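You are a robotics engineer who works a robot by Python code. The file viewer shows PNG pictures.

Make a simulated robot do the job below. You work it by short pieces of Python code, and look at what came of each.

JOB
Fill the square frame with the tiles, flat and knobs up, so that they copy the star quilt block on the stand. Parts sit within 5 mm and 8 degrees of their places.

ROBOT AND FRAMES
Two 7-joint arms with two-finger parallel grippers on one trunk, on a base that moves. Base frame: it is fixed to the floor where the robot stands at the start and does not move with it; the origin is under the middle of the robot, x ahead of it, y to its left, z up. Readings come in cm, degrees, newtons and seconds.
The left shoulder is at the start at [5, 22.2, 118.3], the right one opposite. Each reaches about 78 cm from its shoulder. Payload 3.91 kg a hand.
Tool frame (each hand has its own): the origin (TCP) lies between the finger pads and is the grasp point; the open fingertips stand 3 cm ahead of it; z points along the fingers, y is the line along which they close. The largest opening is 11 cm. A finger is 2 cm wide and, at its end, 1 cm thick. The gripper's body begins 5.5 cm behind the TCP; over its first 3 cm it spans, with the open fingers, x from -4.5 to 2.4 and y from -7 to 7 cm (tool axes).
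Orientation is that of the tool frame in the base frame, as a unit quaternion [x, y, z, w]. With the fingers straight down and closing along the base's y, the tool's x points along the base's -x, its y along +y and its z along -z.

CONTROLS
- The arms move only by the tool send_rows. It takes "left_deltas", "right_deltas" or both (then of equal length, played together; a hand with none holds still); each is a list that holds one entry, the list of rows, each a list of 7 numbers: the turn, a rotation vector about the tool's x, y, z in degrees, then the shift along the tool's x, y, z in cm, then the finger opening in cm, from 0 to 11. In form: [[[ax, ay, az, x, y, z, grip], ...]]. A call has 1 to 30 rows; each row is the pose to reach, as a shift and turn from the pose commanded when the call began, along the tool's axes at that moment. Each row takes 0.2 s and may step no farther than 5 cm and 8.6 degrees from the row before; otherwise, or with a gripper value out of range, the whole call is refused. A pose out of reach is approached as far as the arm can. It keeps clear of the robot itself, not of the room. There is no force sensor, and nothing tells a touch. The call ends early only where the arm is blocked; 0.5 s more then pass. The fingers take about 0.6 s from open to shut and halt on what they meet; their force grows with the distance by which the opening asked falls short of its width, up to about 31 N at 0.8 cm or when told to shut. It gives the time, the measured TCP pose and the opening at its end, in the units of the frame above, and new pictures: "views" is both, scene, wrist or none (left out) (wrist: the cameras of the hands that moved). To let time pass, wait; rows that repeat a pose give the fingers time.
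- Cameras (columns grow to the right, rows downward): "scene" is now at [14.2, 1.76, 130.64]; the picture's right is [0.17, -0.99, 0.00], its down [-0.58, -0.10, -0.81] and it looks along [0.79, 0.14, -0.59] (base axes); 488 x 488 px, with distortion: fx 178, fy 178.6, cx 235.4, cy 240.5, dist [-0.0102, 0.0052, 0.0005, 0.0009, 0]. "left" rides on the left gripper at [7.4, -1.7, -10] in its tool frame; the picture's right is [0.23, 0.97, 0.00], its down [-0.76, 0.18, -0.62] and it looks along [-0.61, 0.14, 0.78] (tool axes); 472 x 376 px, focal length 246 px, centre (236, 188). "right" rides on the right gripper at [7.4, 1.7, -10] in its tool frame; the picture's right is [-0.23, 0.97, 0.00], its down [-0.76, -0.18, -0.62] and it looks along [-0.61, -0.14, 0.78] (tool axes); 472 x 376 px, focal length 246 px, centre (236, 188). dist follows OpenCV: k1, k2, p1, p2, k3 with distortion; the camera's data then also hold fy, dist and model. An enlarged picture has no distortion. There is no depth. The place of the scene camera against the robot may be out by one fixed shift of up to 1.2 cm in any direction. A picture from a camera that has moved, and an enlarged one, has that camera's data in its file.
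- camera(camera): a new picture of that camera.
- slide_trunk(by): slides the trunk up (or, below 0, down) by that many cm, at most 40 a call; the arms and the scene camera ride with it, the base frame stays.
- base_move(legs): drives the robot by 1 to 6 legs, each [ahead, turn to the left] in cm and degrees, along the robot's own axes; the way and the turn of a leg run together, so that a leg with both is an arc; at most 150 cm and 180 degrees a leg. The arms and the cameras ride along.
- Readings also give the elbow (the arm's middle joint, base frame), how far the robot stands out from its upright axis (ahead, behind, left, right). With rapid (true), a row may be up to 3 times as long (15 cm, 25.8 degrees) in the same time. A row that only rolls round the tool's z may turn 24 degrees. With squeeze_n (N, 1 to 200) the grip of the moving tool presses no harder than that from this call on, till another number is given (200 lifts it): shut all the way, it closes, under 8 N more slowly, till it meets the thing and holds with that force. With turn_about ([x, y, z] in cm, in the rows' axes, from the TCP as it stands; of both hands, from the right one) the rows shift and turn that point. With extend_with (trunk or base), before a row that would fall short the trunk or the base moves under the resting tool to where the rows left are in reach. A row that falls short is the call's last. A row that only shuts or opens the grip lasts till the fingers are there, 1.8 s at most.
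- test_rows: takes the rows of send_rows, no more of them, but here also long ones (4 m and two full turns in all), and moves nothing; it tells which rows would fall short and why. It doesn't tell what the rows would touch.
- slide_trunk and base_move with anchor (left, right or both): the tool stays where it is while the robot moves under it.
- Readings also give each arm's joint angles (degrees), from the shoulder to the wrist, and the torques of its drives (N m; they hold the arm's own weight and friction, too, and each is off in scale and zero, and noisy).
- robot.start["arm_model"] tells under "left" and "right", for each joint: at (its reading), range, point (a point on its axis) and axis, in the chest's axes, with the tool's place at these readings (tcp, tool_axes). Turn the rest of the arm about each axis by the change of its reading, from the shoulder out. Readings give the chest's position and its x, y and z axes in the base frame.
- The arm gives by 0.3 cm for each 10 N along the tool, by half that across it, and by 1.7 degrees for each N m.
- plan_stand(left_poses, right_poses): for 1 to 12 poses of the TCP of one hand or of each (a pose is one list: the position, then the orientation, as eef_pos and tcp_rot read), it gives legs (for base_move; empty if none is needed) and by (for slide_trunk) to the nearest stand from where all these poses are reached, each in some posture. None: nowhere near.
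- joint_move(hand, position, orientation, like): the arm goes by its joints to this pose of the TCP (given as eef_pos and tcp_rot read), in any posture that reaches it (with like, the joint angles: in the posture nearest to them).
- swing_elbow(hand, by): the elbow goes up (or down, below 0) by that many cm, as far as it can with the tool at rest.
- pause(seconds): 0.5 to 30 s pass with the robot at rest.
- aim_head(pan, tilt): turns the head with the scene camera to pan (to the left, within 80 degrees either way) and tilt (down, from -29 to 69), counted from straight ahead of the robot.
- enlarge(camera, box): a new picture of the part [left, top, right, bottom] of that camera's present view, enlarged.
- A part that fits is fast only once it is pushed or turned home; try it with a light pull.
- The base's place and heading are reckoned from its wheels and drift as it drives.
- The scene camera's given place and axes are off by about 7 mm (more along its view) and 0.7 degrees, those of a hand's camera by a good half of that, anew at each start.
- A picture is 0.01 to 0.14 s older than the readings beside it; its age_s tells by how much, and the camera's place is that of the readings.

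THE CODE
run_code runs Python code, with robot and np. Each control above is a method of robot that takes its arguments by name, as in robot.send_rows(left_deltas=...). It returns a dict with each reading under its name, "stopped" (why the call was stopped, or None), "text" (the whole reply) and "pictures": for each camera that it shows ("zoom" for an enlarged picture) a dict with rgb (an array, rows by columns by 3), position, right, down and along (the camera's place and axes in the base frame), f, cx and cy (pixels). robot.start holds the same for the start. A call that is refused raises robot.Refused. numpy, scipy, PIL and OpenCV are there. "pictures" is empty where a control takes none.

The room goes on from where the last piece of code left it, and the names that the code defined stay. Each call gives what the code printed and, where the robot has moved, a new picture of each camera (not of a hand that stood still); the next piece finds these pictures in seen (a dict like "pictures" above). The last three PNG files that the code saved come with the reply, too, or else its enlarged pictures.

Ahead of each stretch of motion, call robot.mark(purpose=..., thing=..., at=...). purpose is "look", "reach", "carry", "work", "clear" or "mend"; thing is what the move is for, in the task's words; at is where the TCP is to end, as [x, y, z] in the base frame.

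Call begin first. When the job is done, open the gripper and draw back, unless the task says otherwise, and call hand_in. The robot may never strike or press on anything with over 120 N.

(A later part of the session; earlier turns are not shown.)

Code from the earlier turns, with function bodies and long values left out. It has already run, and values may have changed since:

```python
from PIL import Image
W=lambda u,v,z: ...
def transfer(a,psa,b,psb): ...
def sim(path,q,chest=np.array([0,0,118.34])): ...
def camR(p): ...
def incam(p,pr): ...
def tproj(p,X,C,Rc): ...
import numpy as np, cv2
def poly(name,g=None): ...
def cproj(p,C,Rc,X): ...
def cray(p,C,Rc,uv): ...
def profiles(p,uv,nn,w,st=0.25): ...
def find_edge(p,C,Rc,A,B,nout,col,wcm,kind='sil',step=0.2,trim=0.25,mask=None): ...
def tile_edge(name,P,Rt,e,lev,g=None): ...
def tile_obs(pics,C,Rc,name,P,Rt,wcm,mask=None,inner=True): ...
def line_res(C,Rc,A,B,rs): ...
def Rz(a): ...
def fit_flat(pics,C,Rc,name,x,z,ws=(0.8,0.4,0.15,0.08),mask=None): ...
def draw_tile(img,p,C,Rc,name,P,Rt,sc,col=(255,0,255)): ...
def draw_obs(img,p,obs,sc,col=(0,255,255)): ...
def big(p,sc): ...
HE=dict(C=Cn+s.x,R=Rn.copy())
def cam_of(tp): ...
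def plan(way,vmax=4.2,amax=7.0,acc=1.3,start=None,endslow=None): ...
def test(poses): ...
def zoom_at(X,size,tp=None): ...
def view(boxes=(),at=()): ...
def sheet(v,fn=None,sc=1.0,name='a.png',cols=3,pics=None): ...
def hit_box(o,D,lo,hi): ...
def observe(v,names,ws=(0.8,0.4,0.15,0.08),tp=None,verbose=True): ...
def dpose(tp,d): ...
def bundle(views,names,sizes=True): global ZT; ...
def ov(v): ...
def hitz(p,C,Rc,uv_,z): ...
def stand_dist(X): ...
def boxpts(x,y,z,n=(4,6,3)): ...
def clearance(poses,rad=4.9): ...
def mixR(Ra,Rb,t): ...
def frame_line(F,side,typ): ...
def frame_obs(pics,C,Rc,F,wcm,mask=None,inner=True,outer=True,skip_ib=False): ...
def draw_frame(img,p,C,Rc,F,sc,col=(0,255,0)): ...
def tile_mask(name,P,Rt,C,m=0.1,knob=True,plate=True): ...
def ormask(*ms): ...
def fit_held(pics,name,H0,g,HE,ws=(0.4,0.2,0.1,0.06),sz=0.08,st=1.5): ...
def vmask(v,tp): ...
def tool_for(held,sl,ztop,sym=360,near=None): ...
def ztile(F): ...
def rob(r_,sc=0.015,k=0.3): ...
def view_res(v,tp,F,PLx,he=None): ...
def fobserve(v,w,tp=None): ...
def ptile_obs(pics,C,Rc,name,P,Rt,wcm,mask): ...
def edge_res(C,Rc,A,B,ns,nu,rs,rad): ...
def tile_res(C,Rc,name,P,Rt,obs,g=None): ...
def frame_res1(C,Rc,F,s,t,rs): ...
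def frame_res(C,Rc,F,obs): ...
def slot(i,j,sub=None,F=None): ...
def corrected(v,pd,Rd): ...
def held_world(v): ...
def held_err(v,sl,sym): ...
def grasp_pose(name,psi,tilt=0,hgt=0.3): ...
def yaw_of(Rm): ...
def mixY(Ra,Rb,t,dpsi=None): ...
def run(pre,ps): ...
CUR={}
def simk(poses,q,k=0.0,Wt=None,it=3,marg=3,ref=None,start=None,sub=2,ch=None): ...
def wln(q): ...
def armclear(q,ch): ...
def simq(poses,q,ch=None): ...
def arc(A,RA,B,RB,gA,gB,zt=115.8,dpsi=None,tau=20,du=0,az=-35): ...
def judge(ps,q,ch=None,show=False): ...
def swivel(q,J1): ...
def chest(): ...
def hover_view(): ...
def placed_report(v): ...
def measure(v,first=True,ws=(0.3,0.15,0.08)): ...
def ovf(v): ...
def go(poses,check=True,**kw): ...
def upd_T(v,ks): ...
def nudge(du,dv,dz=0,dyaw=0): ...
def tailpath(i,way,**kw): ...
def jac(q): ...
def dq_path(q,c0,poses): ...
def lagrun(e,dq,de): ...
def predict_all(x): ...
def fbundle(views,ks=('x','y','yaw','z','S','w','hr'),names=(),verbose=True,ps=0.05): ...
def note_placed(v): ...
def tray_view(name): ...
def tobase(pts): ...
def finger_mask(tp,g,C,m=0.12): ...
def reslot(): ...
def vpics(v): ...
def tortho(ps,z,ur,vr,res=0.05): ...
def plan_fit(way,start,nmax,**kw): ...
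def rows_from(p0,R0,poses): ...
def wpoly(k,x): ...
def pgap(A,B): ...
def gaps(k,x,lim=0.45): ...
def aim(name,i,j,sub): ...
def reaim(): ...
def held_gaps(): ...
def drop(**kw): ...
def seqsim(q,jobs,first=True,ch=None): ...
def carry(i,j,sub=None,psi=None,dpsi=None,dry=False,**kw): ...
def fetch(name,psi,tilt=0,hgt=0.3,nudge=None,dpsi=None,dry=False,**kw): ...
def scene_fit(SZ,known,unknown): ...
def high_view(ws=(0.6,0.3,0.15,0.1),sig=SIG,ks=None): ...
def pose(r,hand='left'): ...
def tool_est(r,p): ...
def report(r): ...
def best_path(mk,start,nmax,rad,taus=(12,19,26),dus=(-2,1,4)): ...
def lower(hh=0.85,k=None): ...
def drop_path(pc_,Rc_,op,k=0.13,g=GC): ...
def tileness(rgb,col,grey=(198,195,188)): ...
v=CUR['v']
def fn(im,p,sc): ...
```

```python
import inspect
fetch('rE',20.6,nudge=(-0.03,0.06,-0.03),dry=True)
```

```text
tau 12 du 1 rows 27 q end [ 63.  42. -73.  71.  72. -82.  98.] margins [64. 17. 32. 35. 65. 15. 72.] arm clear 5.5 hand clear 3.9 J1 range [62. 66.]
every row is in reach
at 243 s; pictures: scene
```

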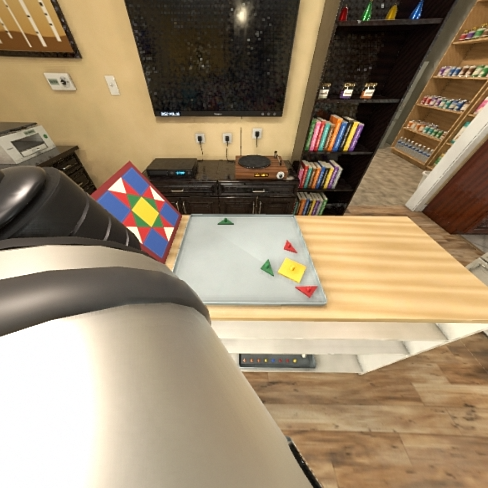

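```python
fetch('rE',20.6,nudge=(-0.03,0.06,-0.03))
```

```text
tau 12 du 1 rows 27 q end [ 63.  42. -73.  71.  72. -82.  98.] margins [64. 17. 32. 35. 65. 15. 72.] arm clear 5.5 hand clear 3.9 J1 range [62. 66.]
t 249.0 stopped None dp [-0.04 -0.01 -0.13] dR [-0.08 -0.14  0.2 ] grip 2.6 elbow uvz [ 57.48 -18.08 111.7 ] q [63.0, 42.2, -72.5, 71.3, 71.7, -82.5, 98.1] chest z 121.57
view 58 est-cmd [-0.05 -0.05 -0.1 ] [-0.1  -0.12  0.17]
dv [-0.04 -0.02  0.02  0.01  0.03 -0.02] {'y': [0.03, -0.01, -0.03], 'gC': [0.03, -0.03, 0.12], 'rE': [-0.04, 0.07, 0.15]}
tile in tool [-0.128  0.1    3.227]
at 249 s; pictures: scene, left, a.png
```

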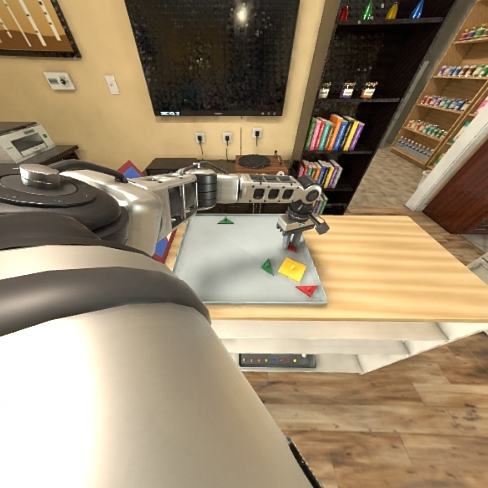

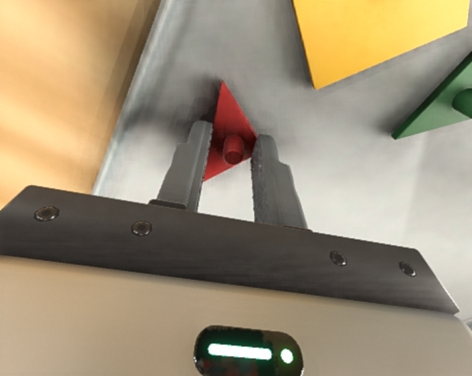

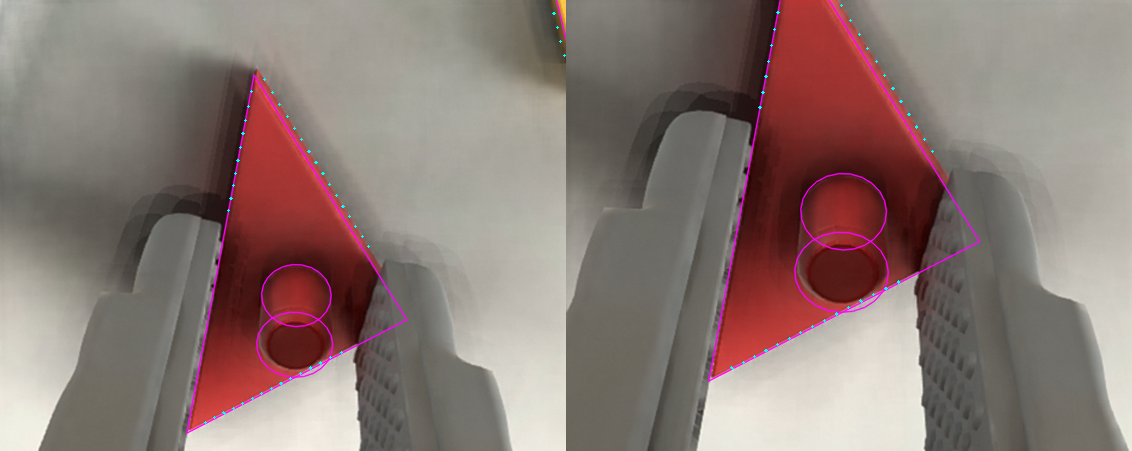

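```python
carry(-1,0,sub=90,dry=True)
```

```text
aim shift [-0.04  0.08] gaps {'bB': 0.09, 'wC': 0.11, 'rG': 0.29, 'rail': 0.05} entry {'bB': 0.23, 'wC': 0.24, 'rG': 0.42, 'rail': 0.37}
corr [0.  0.1 0. ] psi at frame 0.9
tau 12 du 1 rows 26 q end [ 106.  134. -109.   55.   84.  -78.  -26.] margins [64. 11. 38. 32. 62. 14. 72.] arm clear 8.9 hand clear 3.0 J1 range [103. 107.]
every row is in reach
at 249 s; pictures: scene
```

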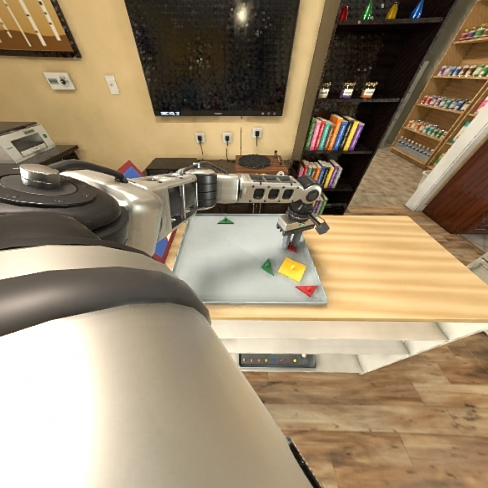

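```python
carry(-1,0,sub=90)
```

```text
aim shift [-0.04  0.08] gaps {'bB': 0.09, 'wC': 0.11, 'rG': 0.29, 'rail': 0.05} entry {'bB': 0.23, 'wC': 0.24, 'rG': 0.42, 'rail': 0.37}
corr [0.  0.1 0. ] psi at frame 0.9
tau 12 du 1 rows 26 q end [ 106.  134. -109.   55.   84.  -78.  -26.] margins [64. 11. 38. 32. 62. 14. 72.] arm clear 8.9 hand clear 3.0 J1 range [103. 107.]
t 255.8 stopped None dp [-0.12 -0.16  0.02] dR [0.09 0.28 0.2 ] grip 1.08 elbow uvz [ 35.09  15.25 115.27] q [107.0, 135.1, -109.0, 55.7, 83.7, -77.9, -25.5] chest z 121.81
view 59 est-cmd [-0.06 -0.21 -0.01] [0.13 0.23 0.11]
held moved [-0.087 -0.154 -0.018  0.102 -0.019 -1.669] sd [0.02  0.034 0.059 0.697 0.699 0.587] [(0, 1, 9), (1, 1, 28), (2, 0, 8)] 0.0148
fit-cmd [-0.09  -0.162  0.034] [0.11 0.24 0.19] dv [-0.03  0.05  0.05 -0.02  0.01  0.08] sd [0.008 0.016 0.011 0.071 0.077 0.04 ]
 rails [(1, 'it', 36, 0.002), (1, 'ot', 36, -0.007), (2, 'it', 80, -0.005), (2, 'ob', 67, -0.002), (2, 'ot', 64, 0.004), (3, 'it', 39, 0.006), (3, 'ot', 40, -0.001)]
 placed (du,dv,dyaw,n,res) {'bB': [-0.02, 0.06, -0.0, 93, 0.001], 'bA': [-0.03, 0.01, -0.1, 217, 0.008], 'wA': [-0.02, 0.06, -0.1, 16, 0.0], 'rD': [0.07, 0.03, -0.0, 65, 0.002], 'gA': [0.24, 0.0, -0.7, 50, 0.006], 'wD': [-0.08, -0.04, -0.0, 22, 0.002], 'wC': [-0.02, 0.09, -0.1, 94, 0.002], 'rH': [-0.02, 0.0, 0.3, 10, 0.023], 'rG': [0.02, -0.06, -0.1, 85, 0.003]}
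ERR [ 0.336 -0.079  1.264 -1.479  0.308 -0.187]
aim shift [-0.04  0.08] gaps {'bB': 0.07, 'wC': 0.08, 'rG': 0.29, 'rail': 0.05} entry {'bB': 0.2, 'wC': 0.21, 'rG': 0.42, 'rail': 0.37}
ERR [ 0.334 -0.078  1.264 -1.479  0.308 -0.187]
at 256 s; pictures: scene, left, a.png, b.png
```

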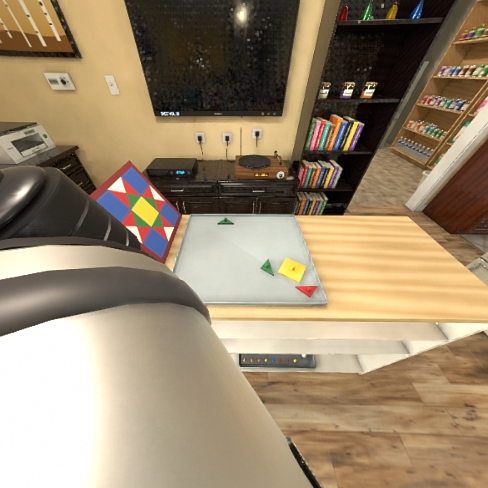

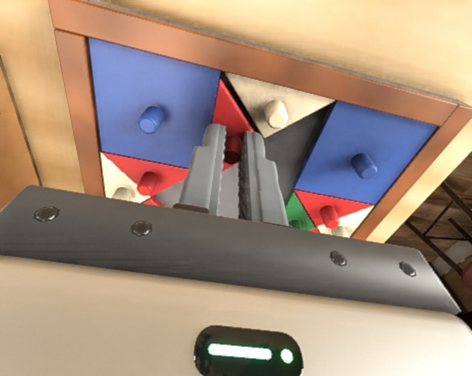

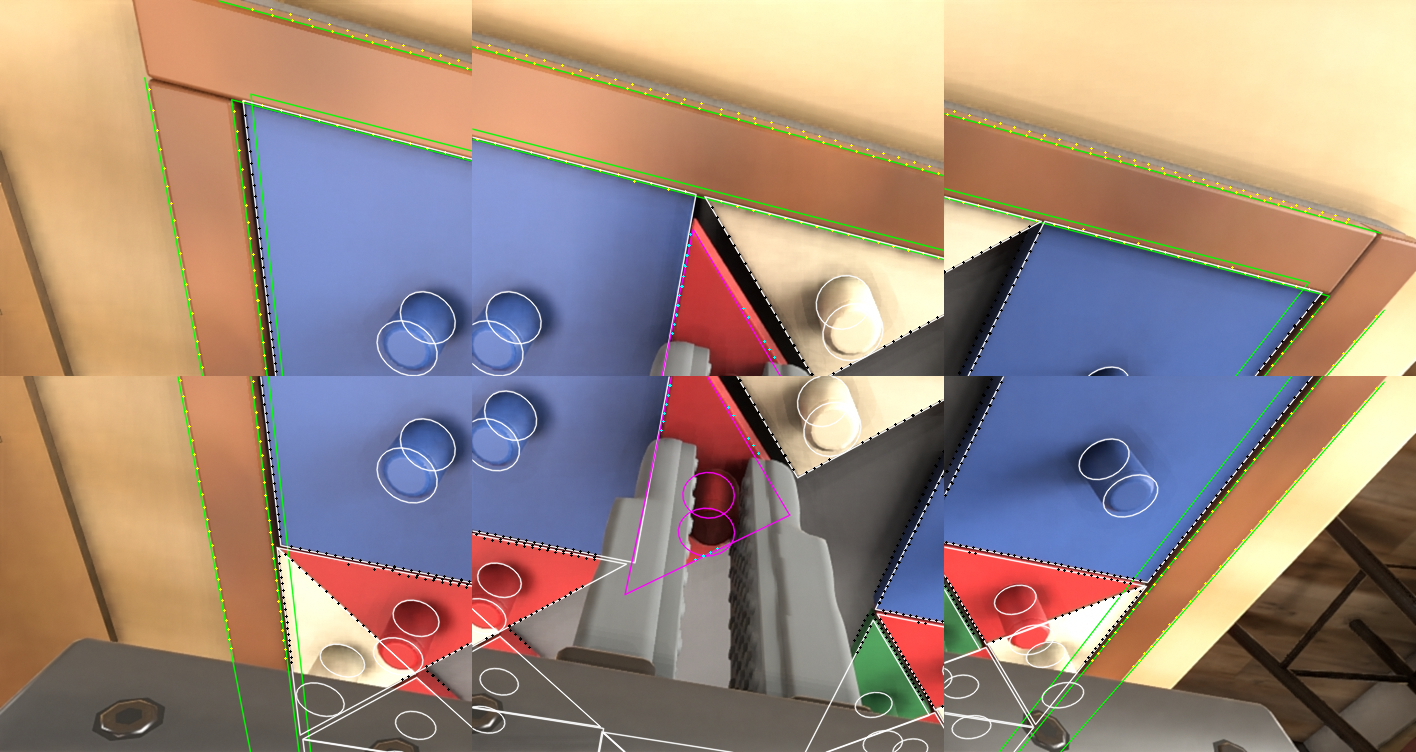

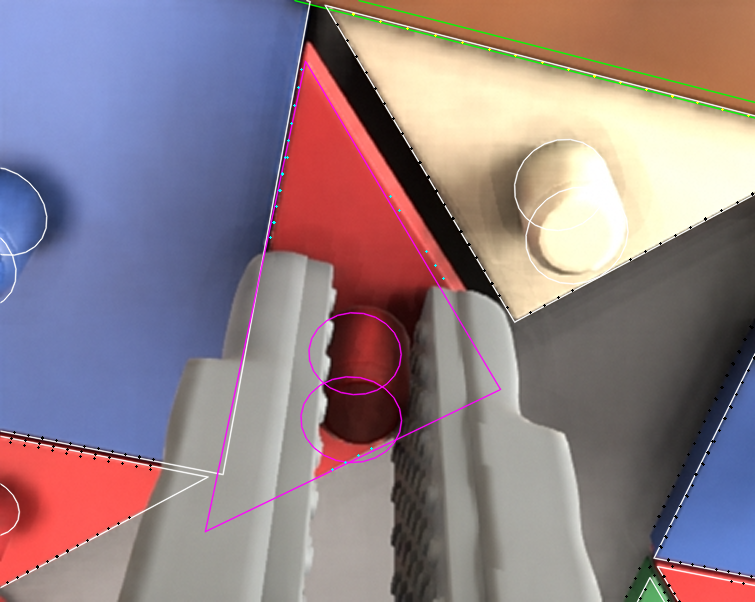

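```python
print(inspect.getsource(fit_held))
v=CUR['v']; bad=v['held']
v['held']=('rE',CUR['held']); hob=v.pop('hobs')
v['hobs']=[]
sheet(v,ovf(v),1.6,pics=[v['z'][6]],name='a.png')
from PIL import Image
Image.fromarray(v['z'][6]['rgb']).resize((944,752),Image.LANCZOS).save('b.png')
```

```text
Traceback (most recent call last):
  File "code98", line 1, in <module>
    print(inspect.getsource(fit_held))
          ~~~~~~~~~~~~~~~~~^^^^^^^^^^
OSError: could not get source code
at 256 s; pictures: none, as the robot has not moved
```

```python
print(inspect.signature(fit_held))
v=CUR['v']; bad=v['held']
v['held']=('rE',CUR['held']); hob=v.pop('hobs')
v['hobs']=[]
sheet(v,ovf(v),1.6,pics=[v['z'][6]],name='a.png')
from PIL import Image
Image.fromarray(v['z'][6]['rgb']).resize((944,752),Image.LANCZOS).save('b.png')
```

```text
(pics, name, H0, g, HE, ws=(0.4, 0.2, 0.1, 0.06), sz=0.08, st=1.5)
at 256 s; pictures: a.png, b.png
```

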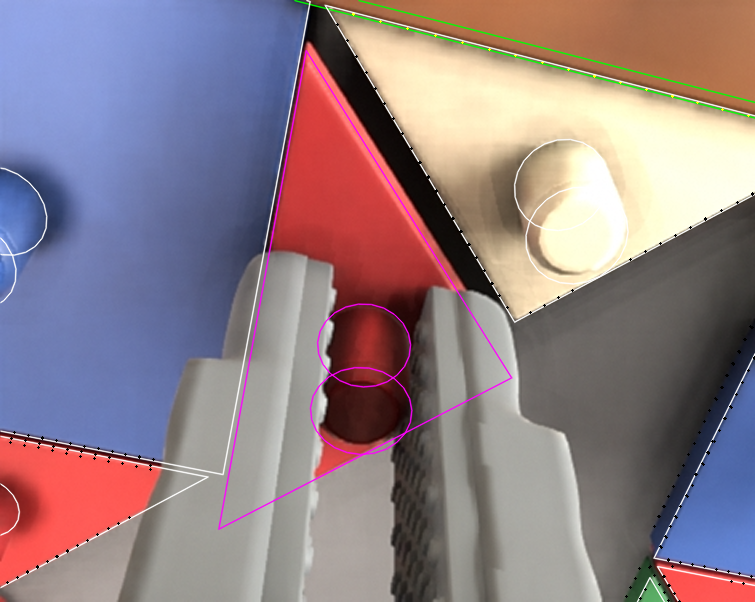

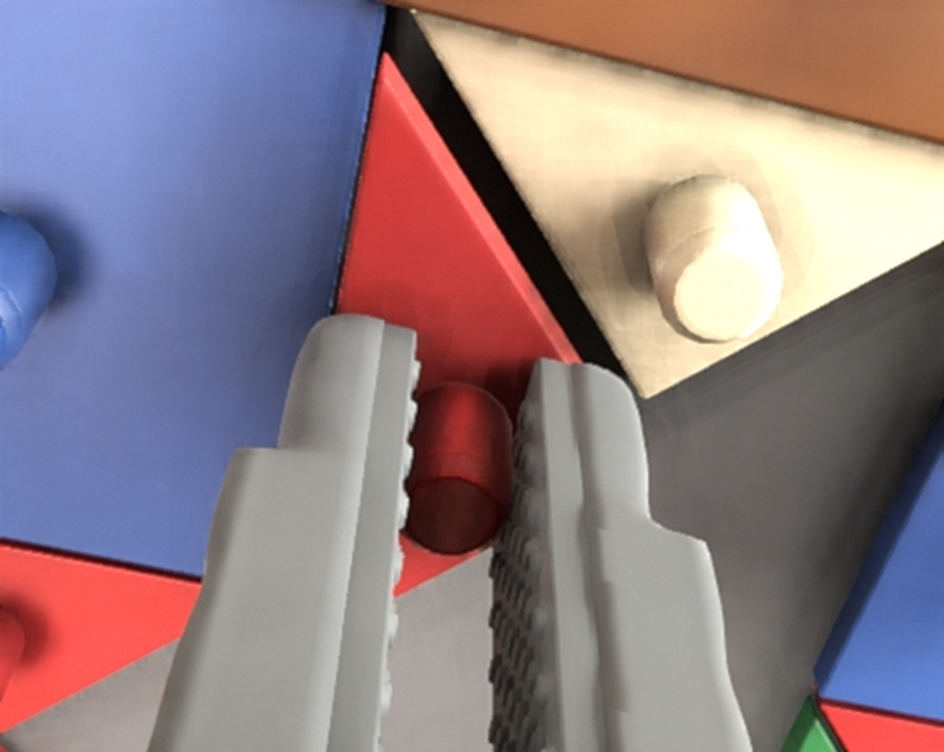

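```python
Hn,x,sd,hobs,res=fit_held(v['z'],'rE',CUR['held'],v['r']['left_gripper_width'],HE,ws=(0.06,0.05),sz=0.03,st=0.3)
print(x.round(3),sd.round(3),[(e,l,len(r_)) for e,l,r_ in hobs],np.median(np.abs(res)))
v['held']=('rE',Hn); v['hobs']=hobs
reaim(); sheet(v,ovf(v),1.6,pics=[v['z'][6]],name='a.png')
```

```text
[-0.004  0.006  0.002 -0.006 -0.003  0.292] [0.016 0.028 0.029 0.295 0.298 0.449] [(0, 1, 5), (1, 0, 25), (2, 0, 9)] 0.002492341416048755
aim shift [-0.04  0.08] gaps {'bB': 0.07, 'wC': 0.08, 'rG': 0.29, 'rail': 0.05} entry {'bB': 0.2, 'wC': 0.21, 'rG': 0.42, 'rail': 0.37}
ERR [ 0.174  0.005  1.285  0.482  0.199 -0.17 ]
at 256 s; pictures: a.png
```

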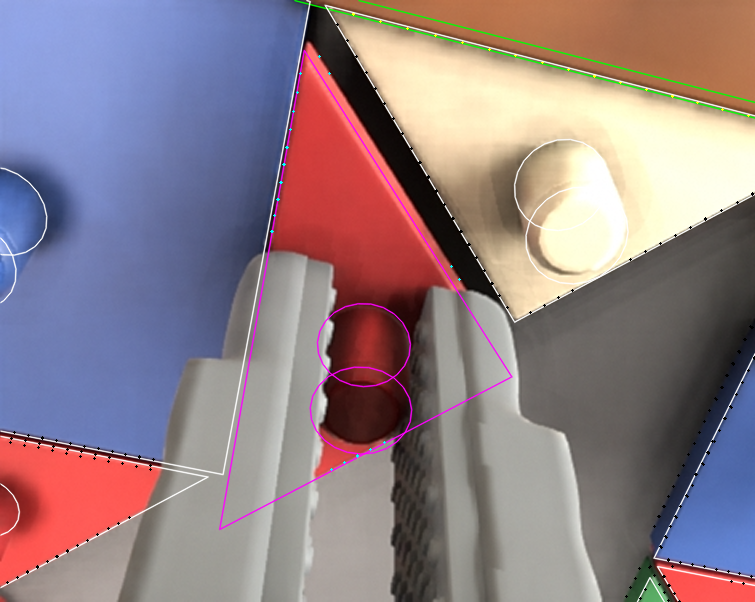

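```python
drop(dz=-0.02,extra=(-0.02,0.02,0))
```

```text
drop [-0.2  -0.02 -1.31] [-0.12 -0.23 -0.48]
t 257.1 stopped None dp [-0.01 -0.07  0.17] dR [-0.04 -0.33  0.1 ] grip 1.08 elbow uvz [ 34.88  15.2  114.5 ] q [108.8, 135.5, -110.5, 54.5, 83.5, -76.4, -27.2] chest z 121.82
view 60 est-cmd [-0.07 -0.11  0.08] [-0.04 -0.37  0.09]
held moved [-0.009 -0.122 -0.001  0.015  0.009 -0.232] sd [0.021 0.017 0.02  0.3   0.3   0.536] [(0, 1, 36), (1, 0, 16), (2, 0, 7)] 0.0051
fit-cmd [-0.167 -0.081  0.09 ] [-0.01 -0.29  0.13] dv [-0.1   0.03  0.01  0.03  0.08  0.04] sd [0.007 0.013 0.009 0.059 0.081 0.039]
 rails [(1, 'it', 30, 0.004), (1, 'ot', 27, -0.011), (2, 'it', 94, -0.003), (2, 'ob', 68, -0.002), (2, 'ot', 66, 0.004), (3, 'it', 35, 0.011), (3, 'ot', 35, -0.001)]
 placed (du,dv,dyaw,n,res) {'bB': [-0.01, 0.06, -0.1, 120, 0.001], 'bA': [-0.03, 0.02, -0.0, 202, 0.007], 'wA': [-0.02, 0.06, -0.1, 9, 0.002], 'rD': [0.07, 0.03, -0.0, 45, 0.002], 'gA': [0.24, -0.02, -0.7, 46, 0.013], 'wD': [-0.08, -0.04, -0.0, 11, 0.004], 'wC': [-0.03, 0.12, -0.1, 70, 0.002], 'rG': [0.03, -0.06, -0.1, 66, 0.004]}
ERR [ 0.074  0.094  0.037 -0.296 -0.472  0.26 ]
gaps now {'bB': 0.15, 'wC': 0.08, 'rG': 0.36, 'rail': 0.12}
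at 257 s; pictures: scene, left, a.png
```

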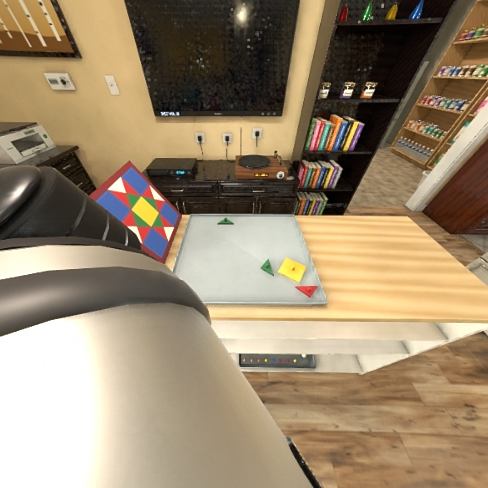

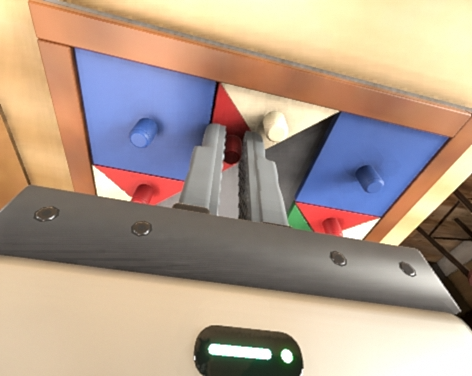

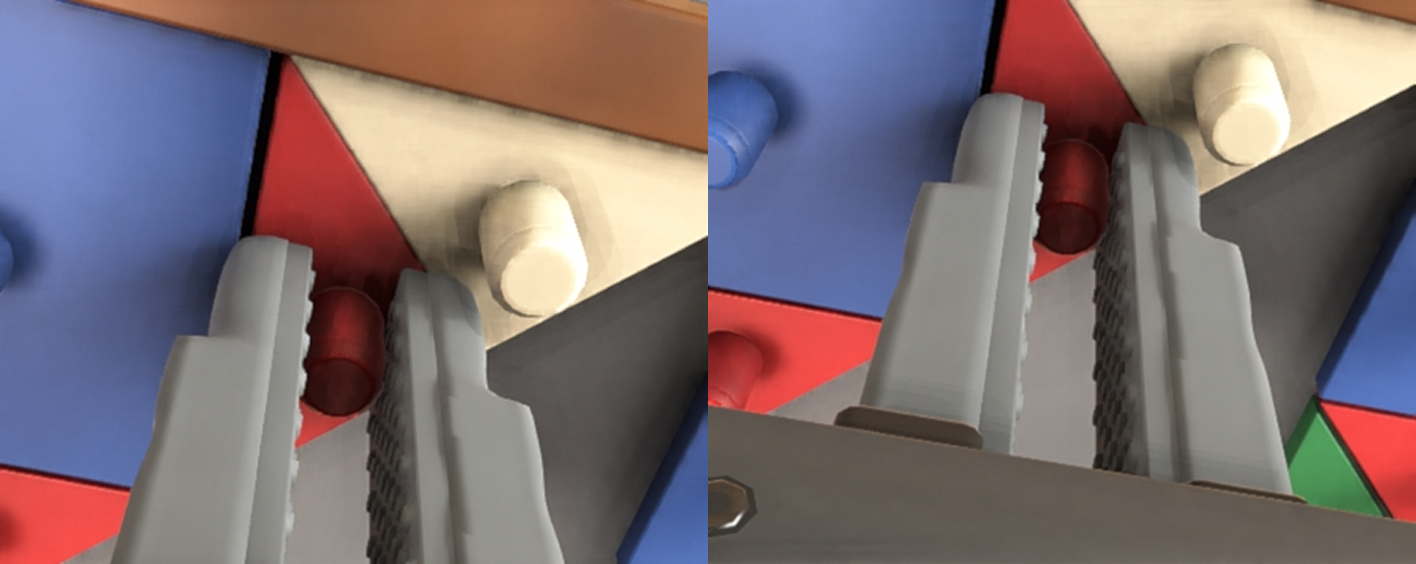

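```python
v=CUR['v']; v['held']=('rE',CUR['held']); print(held_err(v,CUR['sl'],CUR['sym'])); held_gaps()
fetch('rB',-87.5,nudge=(0.0,-0.11,-0.04),dry=True)
```

```text
[-0.048  0.103  0.037 -0.065 -0.488  0.251]
gaps now {'bB': 0.17, 'wC': -0.0, 'rG': 0.38, 'rail': 0.0}
tau 12 du 4 rows 27 q end [ 63.  38. -81.  98.  67. -85.  23.] margins [ 63.  11.  38.  17.  63.  14. 140.] arm clear 9.2 hand clear 4.3 J1 range [60. 66.]
every row is in reach
at 257 s; pictures: scene
```

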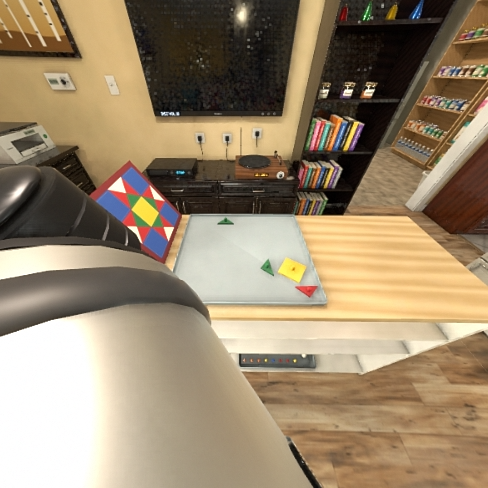

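```python
fetch('rB',-87.5,nudge=(0.0,-0.11,-0.04))
```

```text
tau 12 du 4 rows 27 q end [ 63.  38. -81.  98.  67. -85.  23.] margins [ 63.  11.  38.  17.  63.  14. 140.] arm clear 9.2 hand clear 4.3 J1 range [60. 66.]
t 263.5 stopped None dp [-0.17  0.01 -0.02] dR [0.16 0.02 0.16] grip 2.51 elbow uvz [ 56.58 -20.09 110.5 ] q [62.2, 37.5, -81.4, 98.5, 67.1, -85.0, 23.2] chest z 121.95
view 61 est-cmd [-0.14 -0.   -0.07] [ 0.16 -0.02  0.09]
dv [ 0.    0.06  0.03  0.05 -0.01  0.01] {'rB': [0.03, -0.06, -0.05], 'y': [-0.01, -0.03, 0.07]}
tile in tool [-0.164  0.127  3.265]
at 264 s; pictures: scene, left, a.png
```

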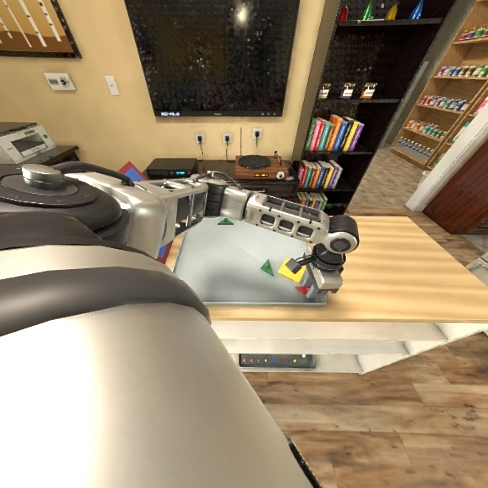

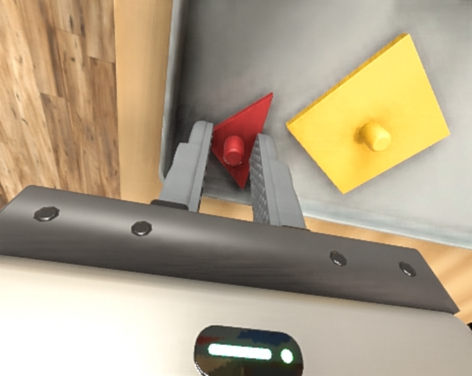

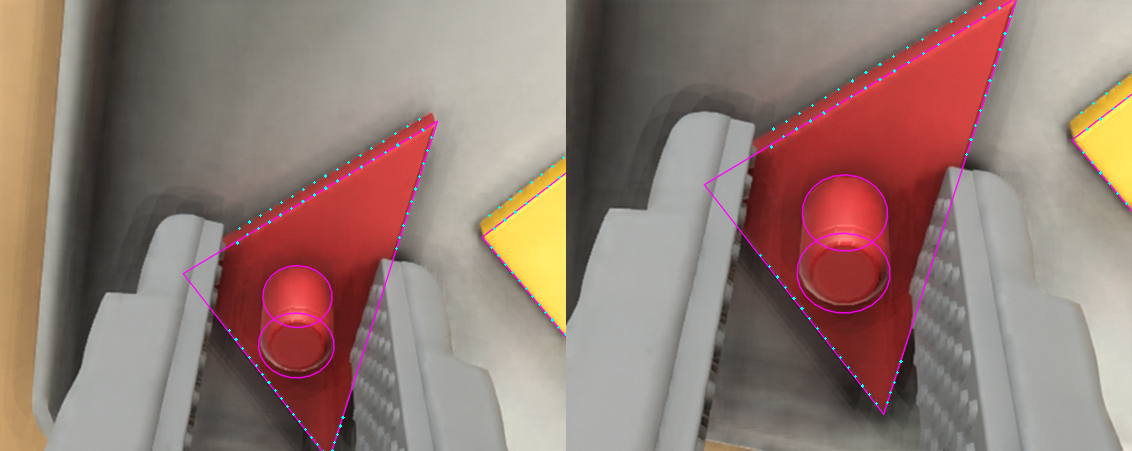

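```python
carry(-1,0,sub=-90,dry=True)
```

```text
aim shift [0.05 0.01] gaps {'bA': 0.05, 'rD': 0.18, 'gA': 0.22, 'wC': 0.05, 'rE': 0.14, 'rail': 0.14} entry {'bA': 0.19, 'rD': 0.31, 'gA': 0.25, 'wC': 0.19, 'rE': 0.27}
corr [0.   0.13 0.  ] psi at frame 0.7
tau 12 du 4 rows 27 q end [ 110.  128. -110.   36.   86.  -78.  -38.] margins [ 60.  14.  37.  17.  63.  15. 134.] arm clear 9.2 hand clear 3.0 J1 range [108. 111.]
every row is in reach
at 264 s; pictures: scene
```

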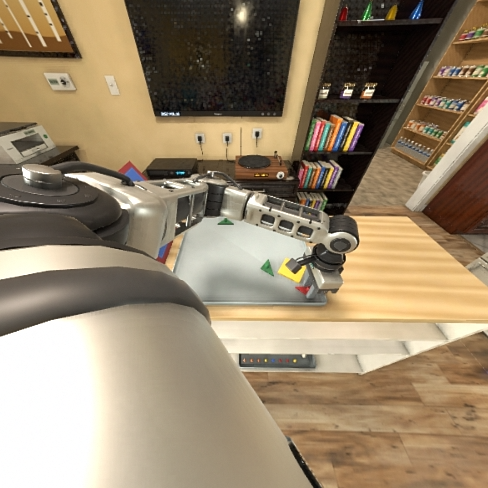

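```python
carry(-1,0,sub=-90)
```

```text
aim shift [0.05 0.01] gaps {'bA': 0.05, 'rD': 0.18, 'gA': 0.22, 'wC': 0.05, 'rE': 0.14, 'rail': 0.14} entry {'bA': 0.19, 'rD': 0.31, 'gA': 0.25, 'wC': 0.19, 'rE': 0.27}
corr [0.   0.13 0.  ] psi at frame 0.7
tau 12 du 4 rows 27 q end [ 110.  128. -110.   36.   86.  -78.  -38.] margins [ 60.  14.  37.  17.  63.  15. 134.] arm clear 9.2 hand clear 3.0 J1 range [108. 111.]
t 270.2 stopped None dp [ 0.02  0.1  -0.07] dR [ 0.15  0.16 -0.11] grip 1.1 elbow uvz [ 38.47  14.43 114.72] q [111.9, 128.2, -108.9, 36.0, 82.7, -78.6, -38.4] chest z 121.93
view 62 est-cmd [ 0.03  0.04 -0.11] [ 0.07  0.13 -0.14]
held moved [ 0.007 -0.025  0.013 -0.045 -0.181  0.949] sd [0.011 0.02  0.051 0.611 0.677 0.293] [(0, 0, 14), (1, 0, 28), (2, 1, 43), (2, 0, 38)] 0.0022
fit-cmd [-0.076 -0.035 -0.063] [ 0.07  0.16 -0.11] dv [-0.1  -0.08  0.05 -0.01  0.02  0.03] sd [0.009 0.019 0.011 0.077 0.084 0.053]
 rails [(1, 'it', 40, -0.004), (1, 'ot', 37, -0.005), (2, 'it', 80, -0.002), (3, 'it', 37, -0.004), (3, 'ot', 18, -0.001)]
 placed (du,dv,dyaw,n,res) {'bB': [-0.02, 0.05, -0.1, 94, 0.001], 'bA': [-0.02, 0.02, -0.0, 76, 0.001], 'wA': [-0.02, 0.06, -0.1, 23, 0.001], 'rD': [0.06, 0.04, -0.1, 31, 0.004], 'gA': [0.24, -0.02, -0.7, 8, 0.046], 'wD': [-0.08, -0.05, -0.0, 18, 0.001], 'wC': [-0.01, 0.13, 0.1, 104, 0.003], 'rH': [-0.02, 0.0, 0.3, 5, 0.015], 'rG': [0.02, -0.06, -0.2, 54, 0.001], 'rE': [-0.05, 0.15, 0.0, 114, 0.003]}
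ERR [ 0.205 -0.15   1.2    0.839  0.179  0.08 ]
aim shift [0.07 0.02] gaps {'bA': 0.05, 'rD': 0.18, 'gA': 0.21, 'wC': 0.05, 'rE': 0.12, 'rail': 0.16} entry {'bA': 0.19, 'rD': 0.31, 'gA': 0.24, 'wC': 0.19, 'rE': 0.25}
ERR [ 0.185 -0.16   1.2    0.839  0.179  0.08 ]
at 270 s; pictures: scene, left, a.png, b.png
```

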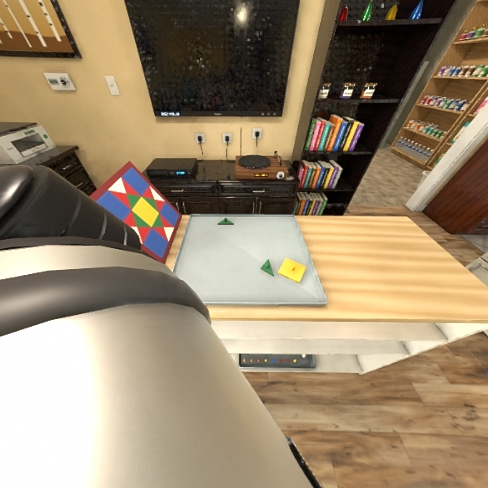

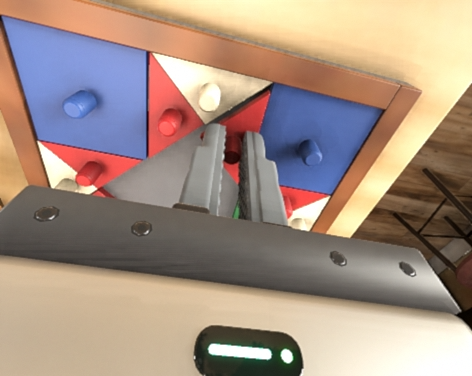

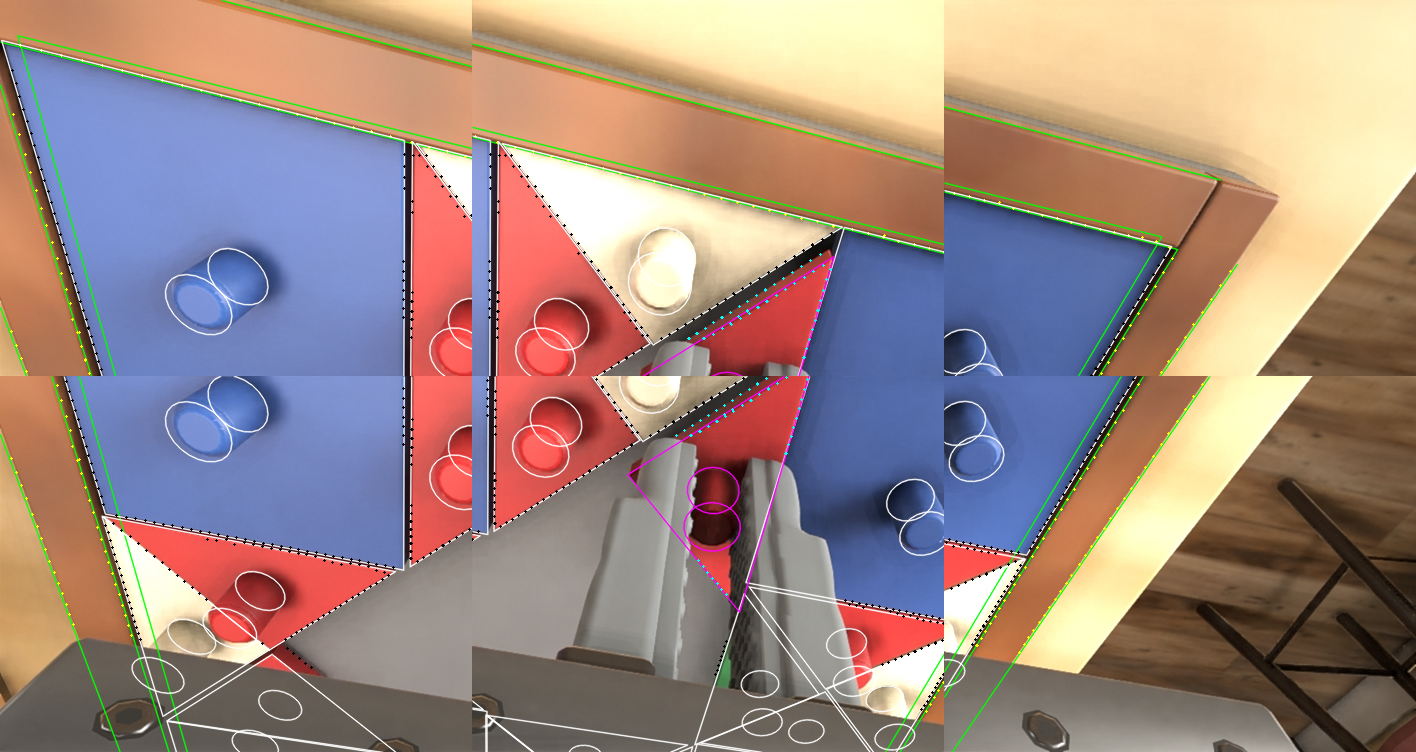

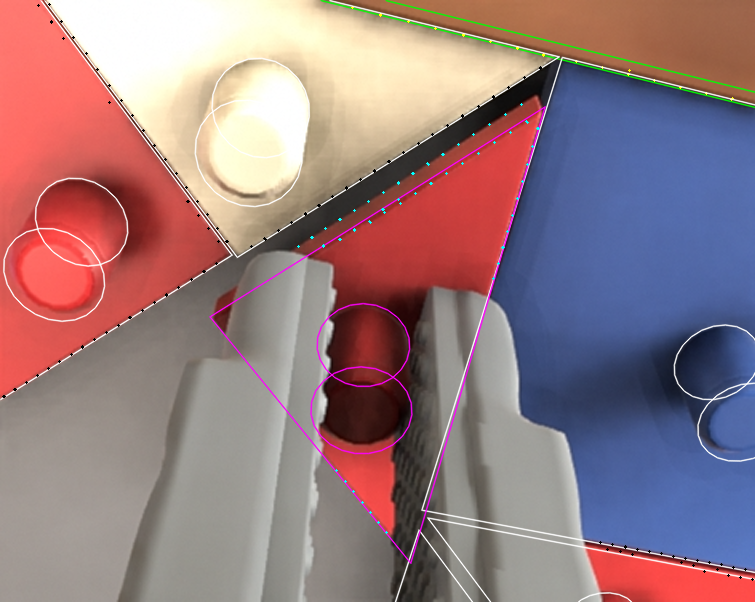

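```python
drop(dz=-0.02,extra=(-0.02,0.02,0))
```

```text
drop [-0.25  0.12 -1.22] [ 0.12 -0.16 -0.84]
t 271.4 stopped None dp [-0.1  -0.08  0.14] dR [-0.09  0.3   0.27] grip 1.1 elbow uvz [ 39.15  13.63 114.12] q [114.1, 128.1, -110.4, 34.1, 82.2, -77.5, -40.2] chest z 121.93
view 63 est-cmd [-0.06 -0.15  0.03] [-0.09  0.26  0.2 ]
held moved [-0.016  0.043 -0.001 -0.015 -0.003  0.465] sd [0.019 0.041 0.02  0.297 0.299 0.491] [(0, 0, 14), (1, 0, 28), (2, 0, 9)] 0.0021
fit-cmd [-0.1   -0.101  0.016] [-0.06  0.3   0.21] dv [-0.04  0.05 -0.02  0.03  0.04  0.02] sd [0.006 0.018 0.011 0.076 0.084 0.043]
 rails [(1, 'it', 33, -0.003), (1, 'ot', 33, -0.003), (2, 'it', 87, -0.001), (2, 'ob', 59, -0.001), (2, 'ot', 59, 0.004), (3, 'it', 24, 0.014), (3, 'ot', 7, 0.002)]
 placed (du,dv,dyaw,n,res) {'bB': [-0.02, 0.04, -0.1, 89, 0.001], 'bA': [-0.02, 0.02, -0.0, 63, 0.001], 'wA': [-0.02, 0.06, -0.1, 11, 0.001], 'rD': [0.07, 0.04, -0.1, 23, 0.002], 'gA': [0.24, -0.02, -0.7, 4, 0.042], 'wD': [-0.08, -0.05, -0.0, 11, 0.004], 'wC': [-0.04, 0.1, 0.2, 57, 0.001], 'rG': [0.02, -0.06, -0.2, 49, 0.001], 'rE': [-0.04, 0.14, 0.0, 102, 0.003]}
ERR [-0.026 -0.026  0.057  0.79   0.186  0.091]
gaps now {'bA': 0.03, 'rD': 0.2, 'gA': 0.27, 'wC': 0.03, 'rE': 0.1, 'rail': 0.11}
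at 271 s; pictures: scene, left, a.png
```

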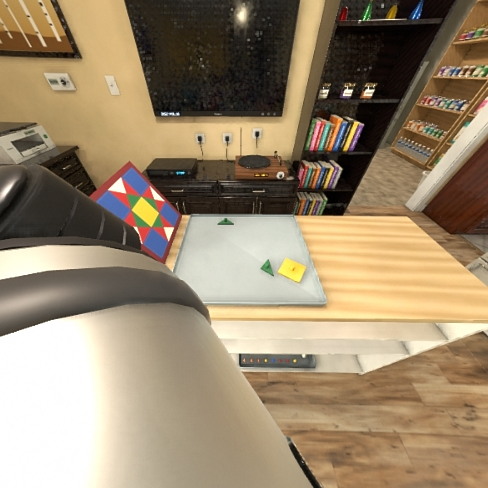

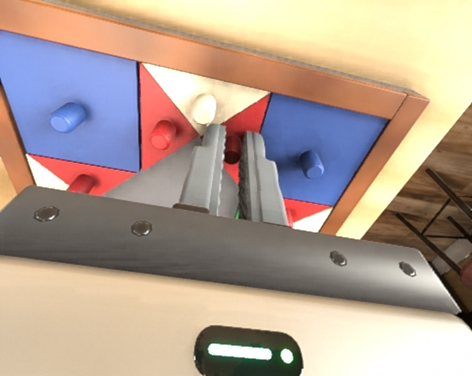

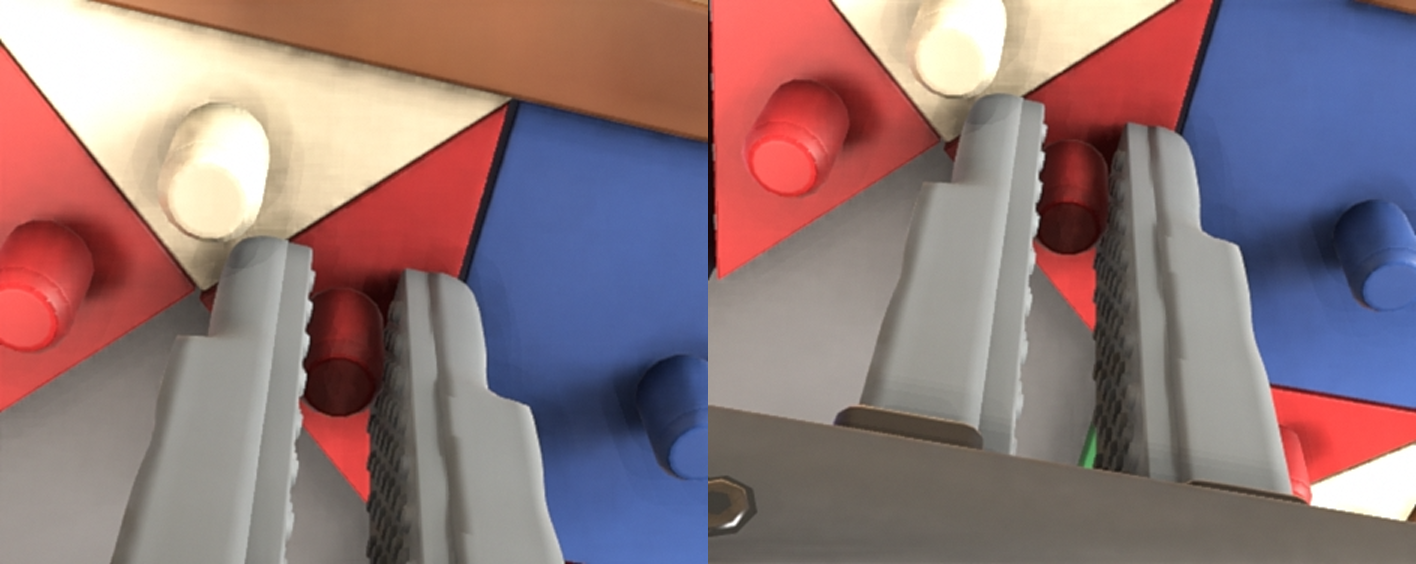

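```python
fetch('gC',-81.6,nudge=(0.0,0.02,-0.08),dry=True)
```

```text
tau 26 du 1 rows 27 q end [ 65.  61. -87. 107.  73. -75.  16.] margins [ 57.  12.  38.  18.  63.  19. 131.] arm clear 9.1 hand clear 4.9 J1 range [59. 65.]
every row is in reach
at 271 s; pictures: scene
```

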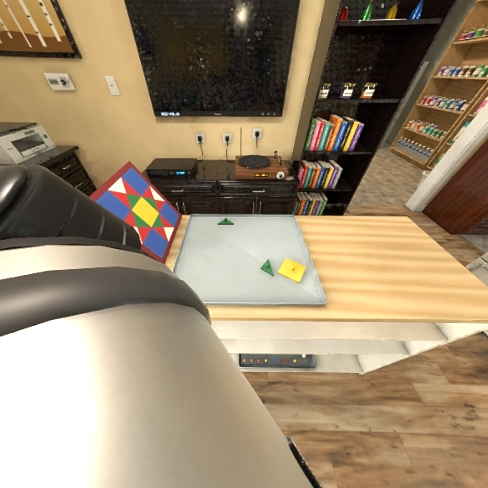

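```python
fetch('gC',-81.6,nudge=(0.0,0.02,-0.08))
```

```text
tau 26 du 1 rows 27 q end [ 65.  61. -87. 107.  73. -75.  16.] margins [ 57.  12.  38.  18.  63.  19. 131.] arm clear 9.1 hand clear 4.9 J1 range [59. 65.]
t 277.9 stopped None dp [-0.26 -0.   -0.07] dR [0.16 0.03 0.17] grip 2.6 elbow uvz [ 58.05  -8.41 114.58] q [61.0, 60.9, -82.9, 106.9, 71.1, -76.8, 16.0] chest z 122.14
view 64 est-cmd [-0.15  0.05 -0.09] [0.08 0.03 0.09]
dv [ 0.01 -0.05 -0.01 -0.   -0.    0.  ] {'gC': [-0.01, 0.04, -0.02]}
tile in tool [-0.021  0.13   3.199]
at 278 s; pictures: scene, left, a.png
```

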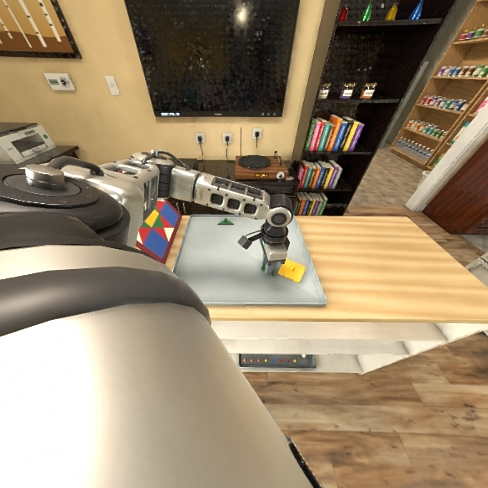

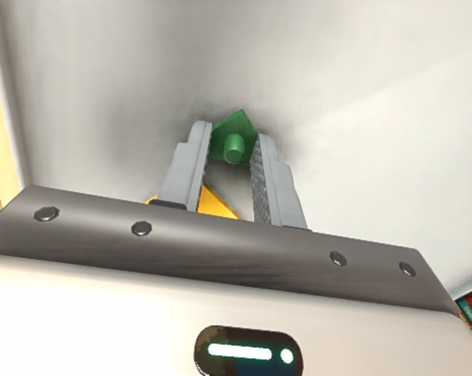

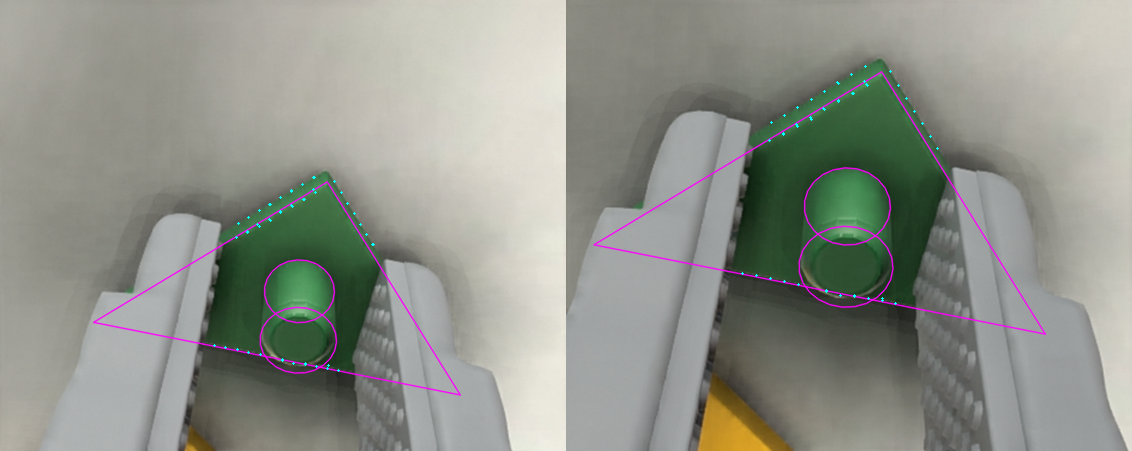

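```python
carry(-1,0,sub=180,dry=True)
```

```text
aim shift [ 0.04 -0.01] gaps {'bB': 0.1, 'bA': 0.17, 'rD': 0.12, 'gA': 0.38, 'wC': 0.19, 'rG': 0.15, 'rE': 0.05, 'rB': 0.09} entry {'bB': 0.24, 'bA': 0.3, 'rD': 0.29, 'gA': 0.22, 'wC': 0.36, 'rG': 0.32, 'rE': 0.22, 'rB': 0.26}
corr [0.   0.13 0.  ] psi at frame 0.7
tau 12 du 1 rows 26 q end [ 111.  126. -112.   39.   86.  -78.  -34.] margins [ 59.  12.  35.  18.  62.  14. 138.] arm clear 8.2 hand clear 3.0 J1 range [109. 112.]
every row is in reach
at 278 s; pictures: scene
```

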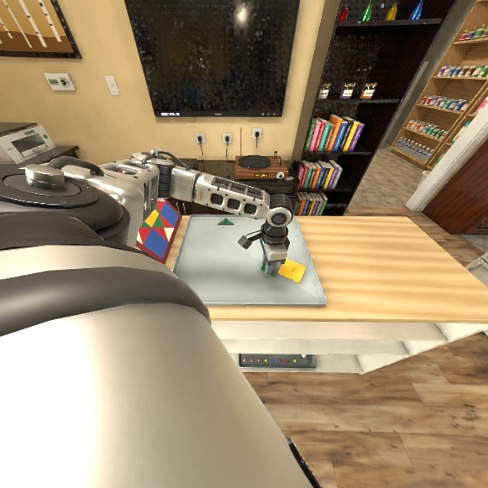

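```python
carry(-1,0,sub=180)
```

```text
aim shift [ 0.04 -0.01] gaps {'bB': 0.1, 'bA': 0.17, 'rD': 0.12, 'gA': 0.38, 'wC': 0.19, 'rG': 0.15, 'rE': 0.05, 'rB': 0.09} entry {'bB': 0.24, 'bA': 0.3, 'rD': 0.29, 'gA': 0.22, 'wC': 0.36, 'rG': 0.32, 'rE': 0.22, 'rB': 0.26}
corr [0.   0.13 0.  ] psi at frame 0.7
tau 12 du 1 rows 26 q end [ 111.  126. -112.   39.   86.  -78.  -34.] margins [ 59.  12.  35.  18.  62.  14. 138.] arm clear 8.2 hand clear 3.0 J1 range [109. 112.]
t 284.5 stopped None dp [ 0.06 -0.07  0.02] dR [ 0.09  0.28 -0.2 ] grip 1.08 elbow uvz [ 39.18  14.38 114.86] q [111.6, 127.4, -109.2, 40.5, 82.5, -79.2, -33.3] chest z 121.51
view 65 est-cmd [ 0.09 -0.12 -0.01] [ 0.13  0.24 -0.23]
held moved [-1.240e-01 -8.100e-02 -1.000e-03  1.600e-02 -7.000e-02 -3.426e+00] sd [0.026 0.015 0.054 0.661 0.684 0.465] [(0, 1, 25), (0, 0, 18), (1, 0, 10), (2, 1, 18)] 0.011
fit-cmd [-0.075 -0.112  0.014] [ 0.22  0.28 -0.17] dv [-0.17  0.01  0.02  0.09  0.04  0.06] sd [0.01  0.015 0.007 0.061 0.076 0.05 ]
 rails [(1, 'it', 39, -0.002), (1, 'ot', 43, -0.004), (2, 'it', 51, 0.002), (2, 'ot', 20, -0.002), (3, 'it', 40, 0.01), (3, 'ot', 42, 0.003)]
 placed (du,dv,dyaw,n,res) {'bB': [-0.03, 0.05, -0.1, 156, 0.001], 'bA': [-0.03, 0.02, -0.0, 87, 0.001], 'wA': [-0.04, 0.06, -0.0, 44, 0.002], 'rD': [0.07, 0.02, -0.1, 101, 0.012], 'rA': [0.01, 0.07, -0.3, 6, 0.044], 'gA': [0.22, -0.02, -0.6, 43, 0.002], 'wD': [-0.08, -0.05, -0.0, 42, 0.001], 'wC': [-0.03, 0.13, 0.2, 62, 0.004], 'rH': [-0.05, 0.02, 0.8, 70, 0.003], 'rG': [0.01, -0.07, -0.2, 122, 0.001], 'rE': [-0.04, 0.2, 0.0, 112, 0.003], 'rB': [0.05, 0.03, 0.4, 158, 0.001]}
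ERR [ 0.252  0.006  1.264 -3.596  0.29  -0.266]
aim shift [0.05 0.03] gaps {'bB': 0.13, 'bA': 0.13, 'rD': 0.11, 'gA': 0.35, 'wC': 0.18, 'rG': 0.19, 'rE': 0.05, 'rB': 0.1} entry {'bB': 0.29, 'bA': 0.29, 'rD': 0.26, 'gA': 0.18, 'wC': 0.35, 'rG': 0.36, 'rE': 0.22, 'rB': 0.27}
ERR [ 0.242 -0.035  1.264 -3.596  0.29  -0.266]
at 284 s; pictures: scene, left, a.png, b.png
```

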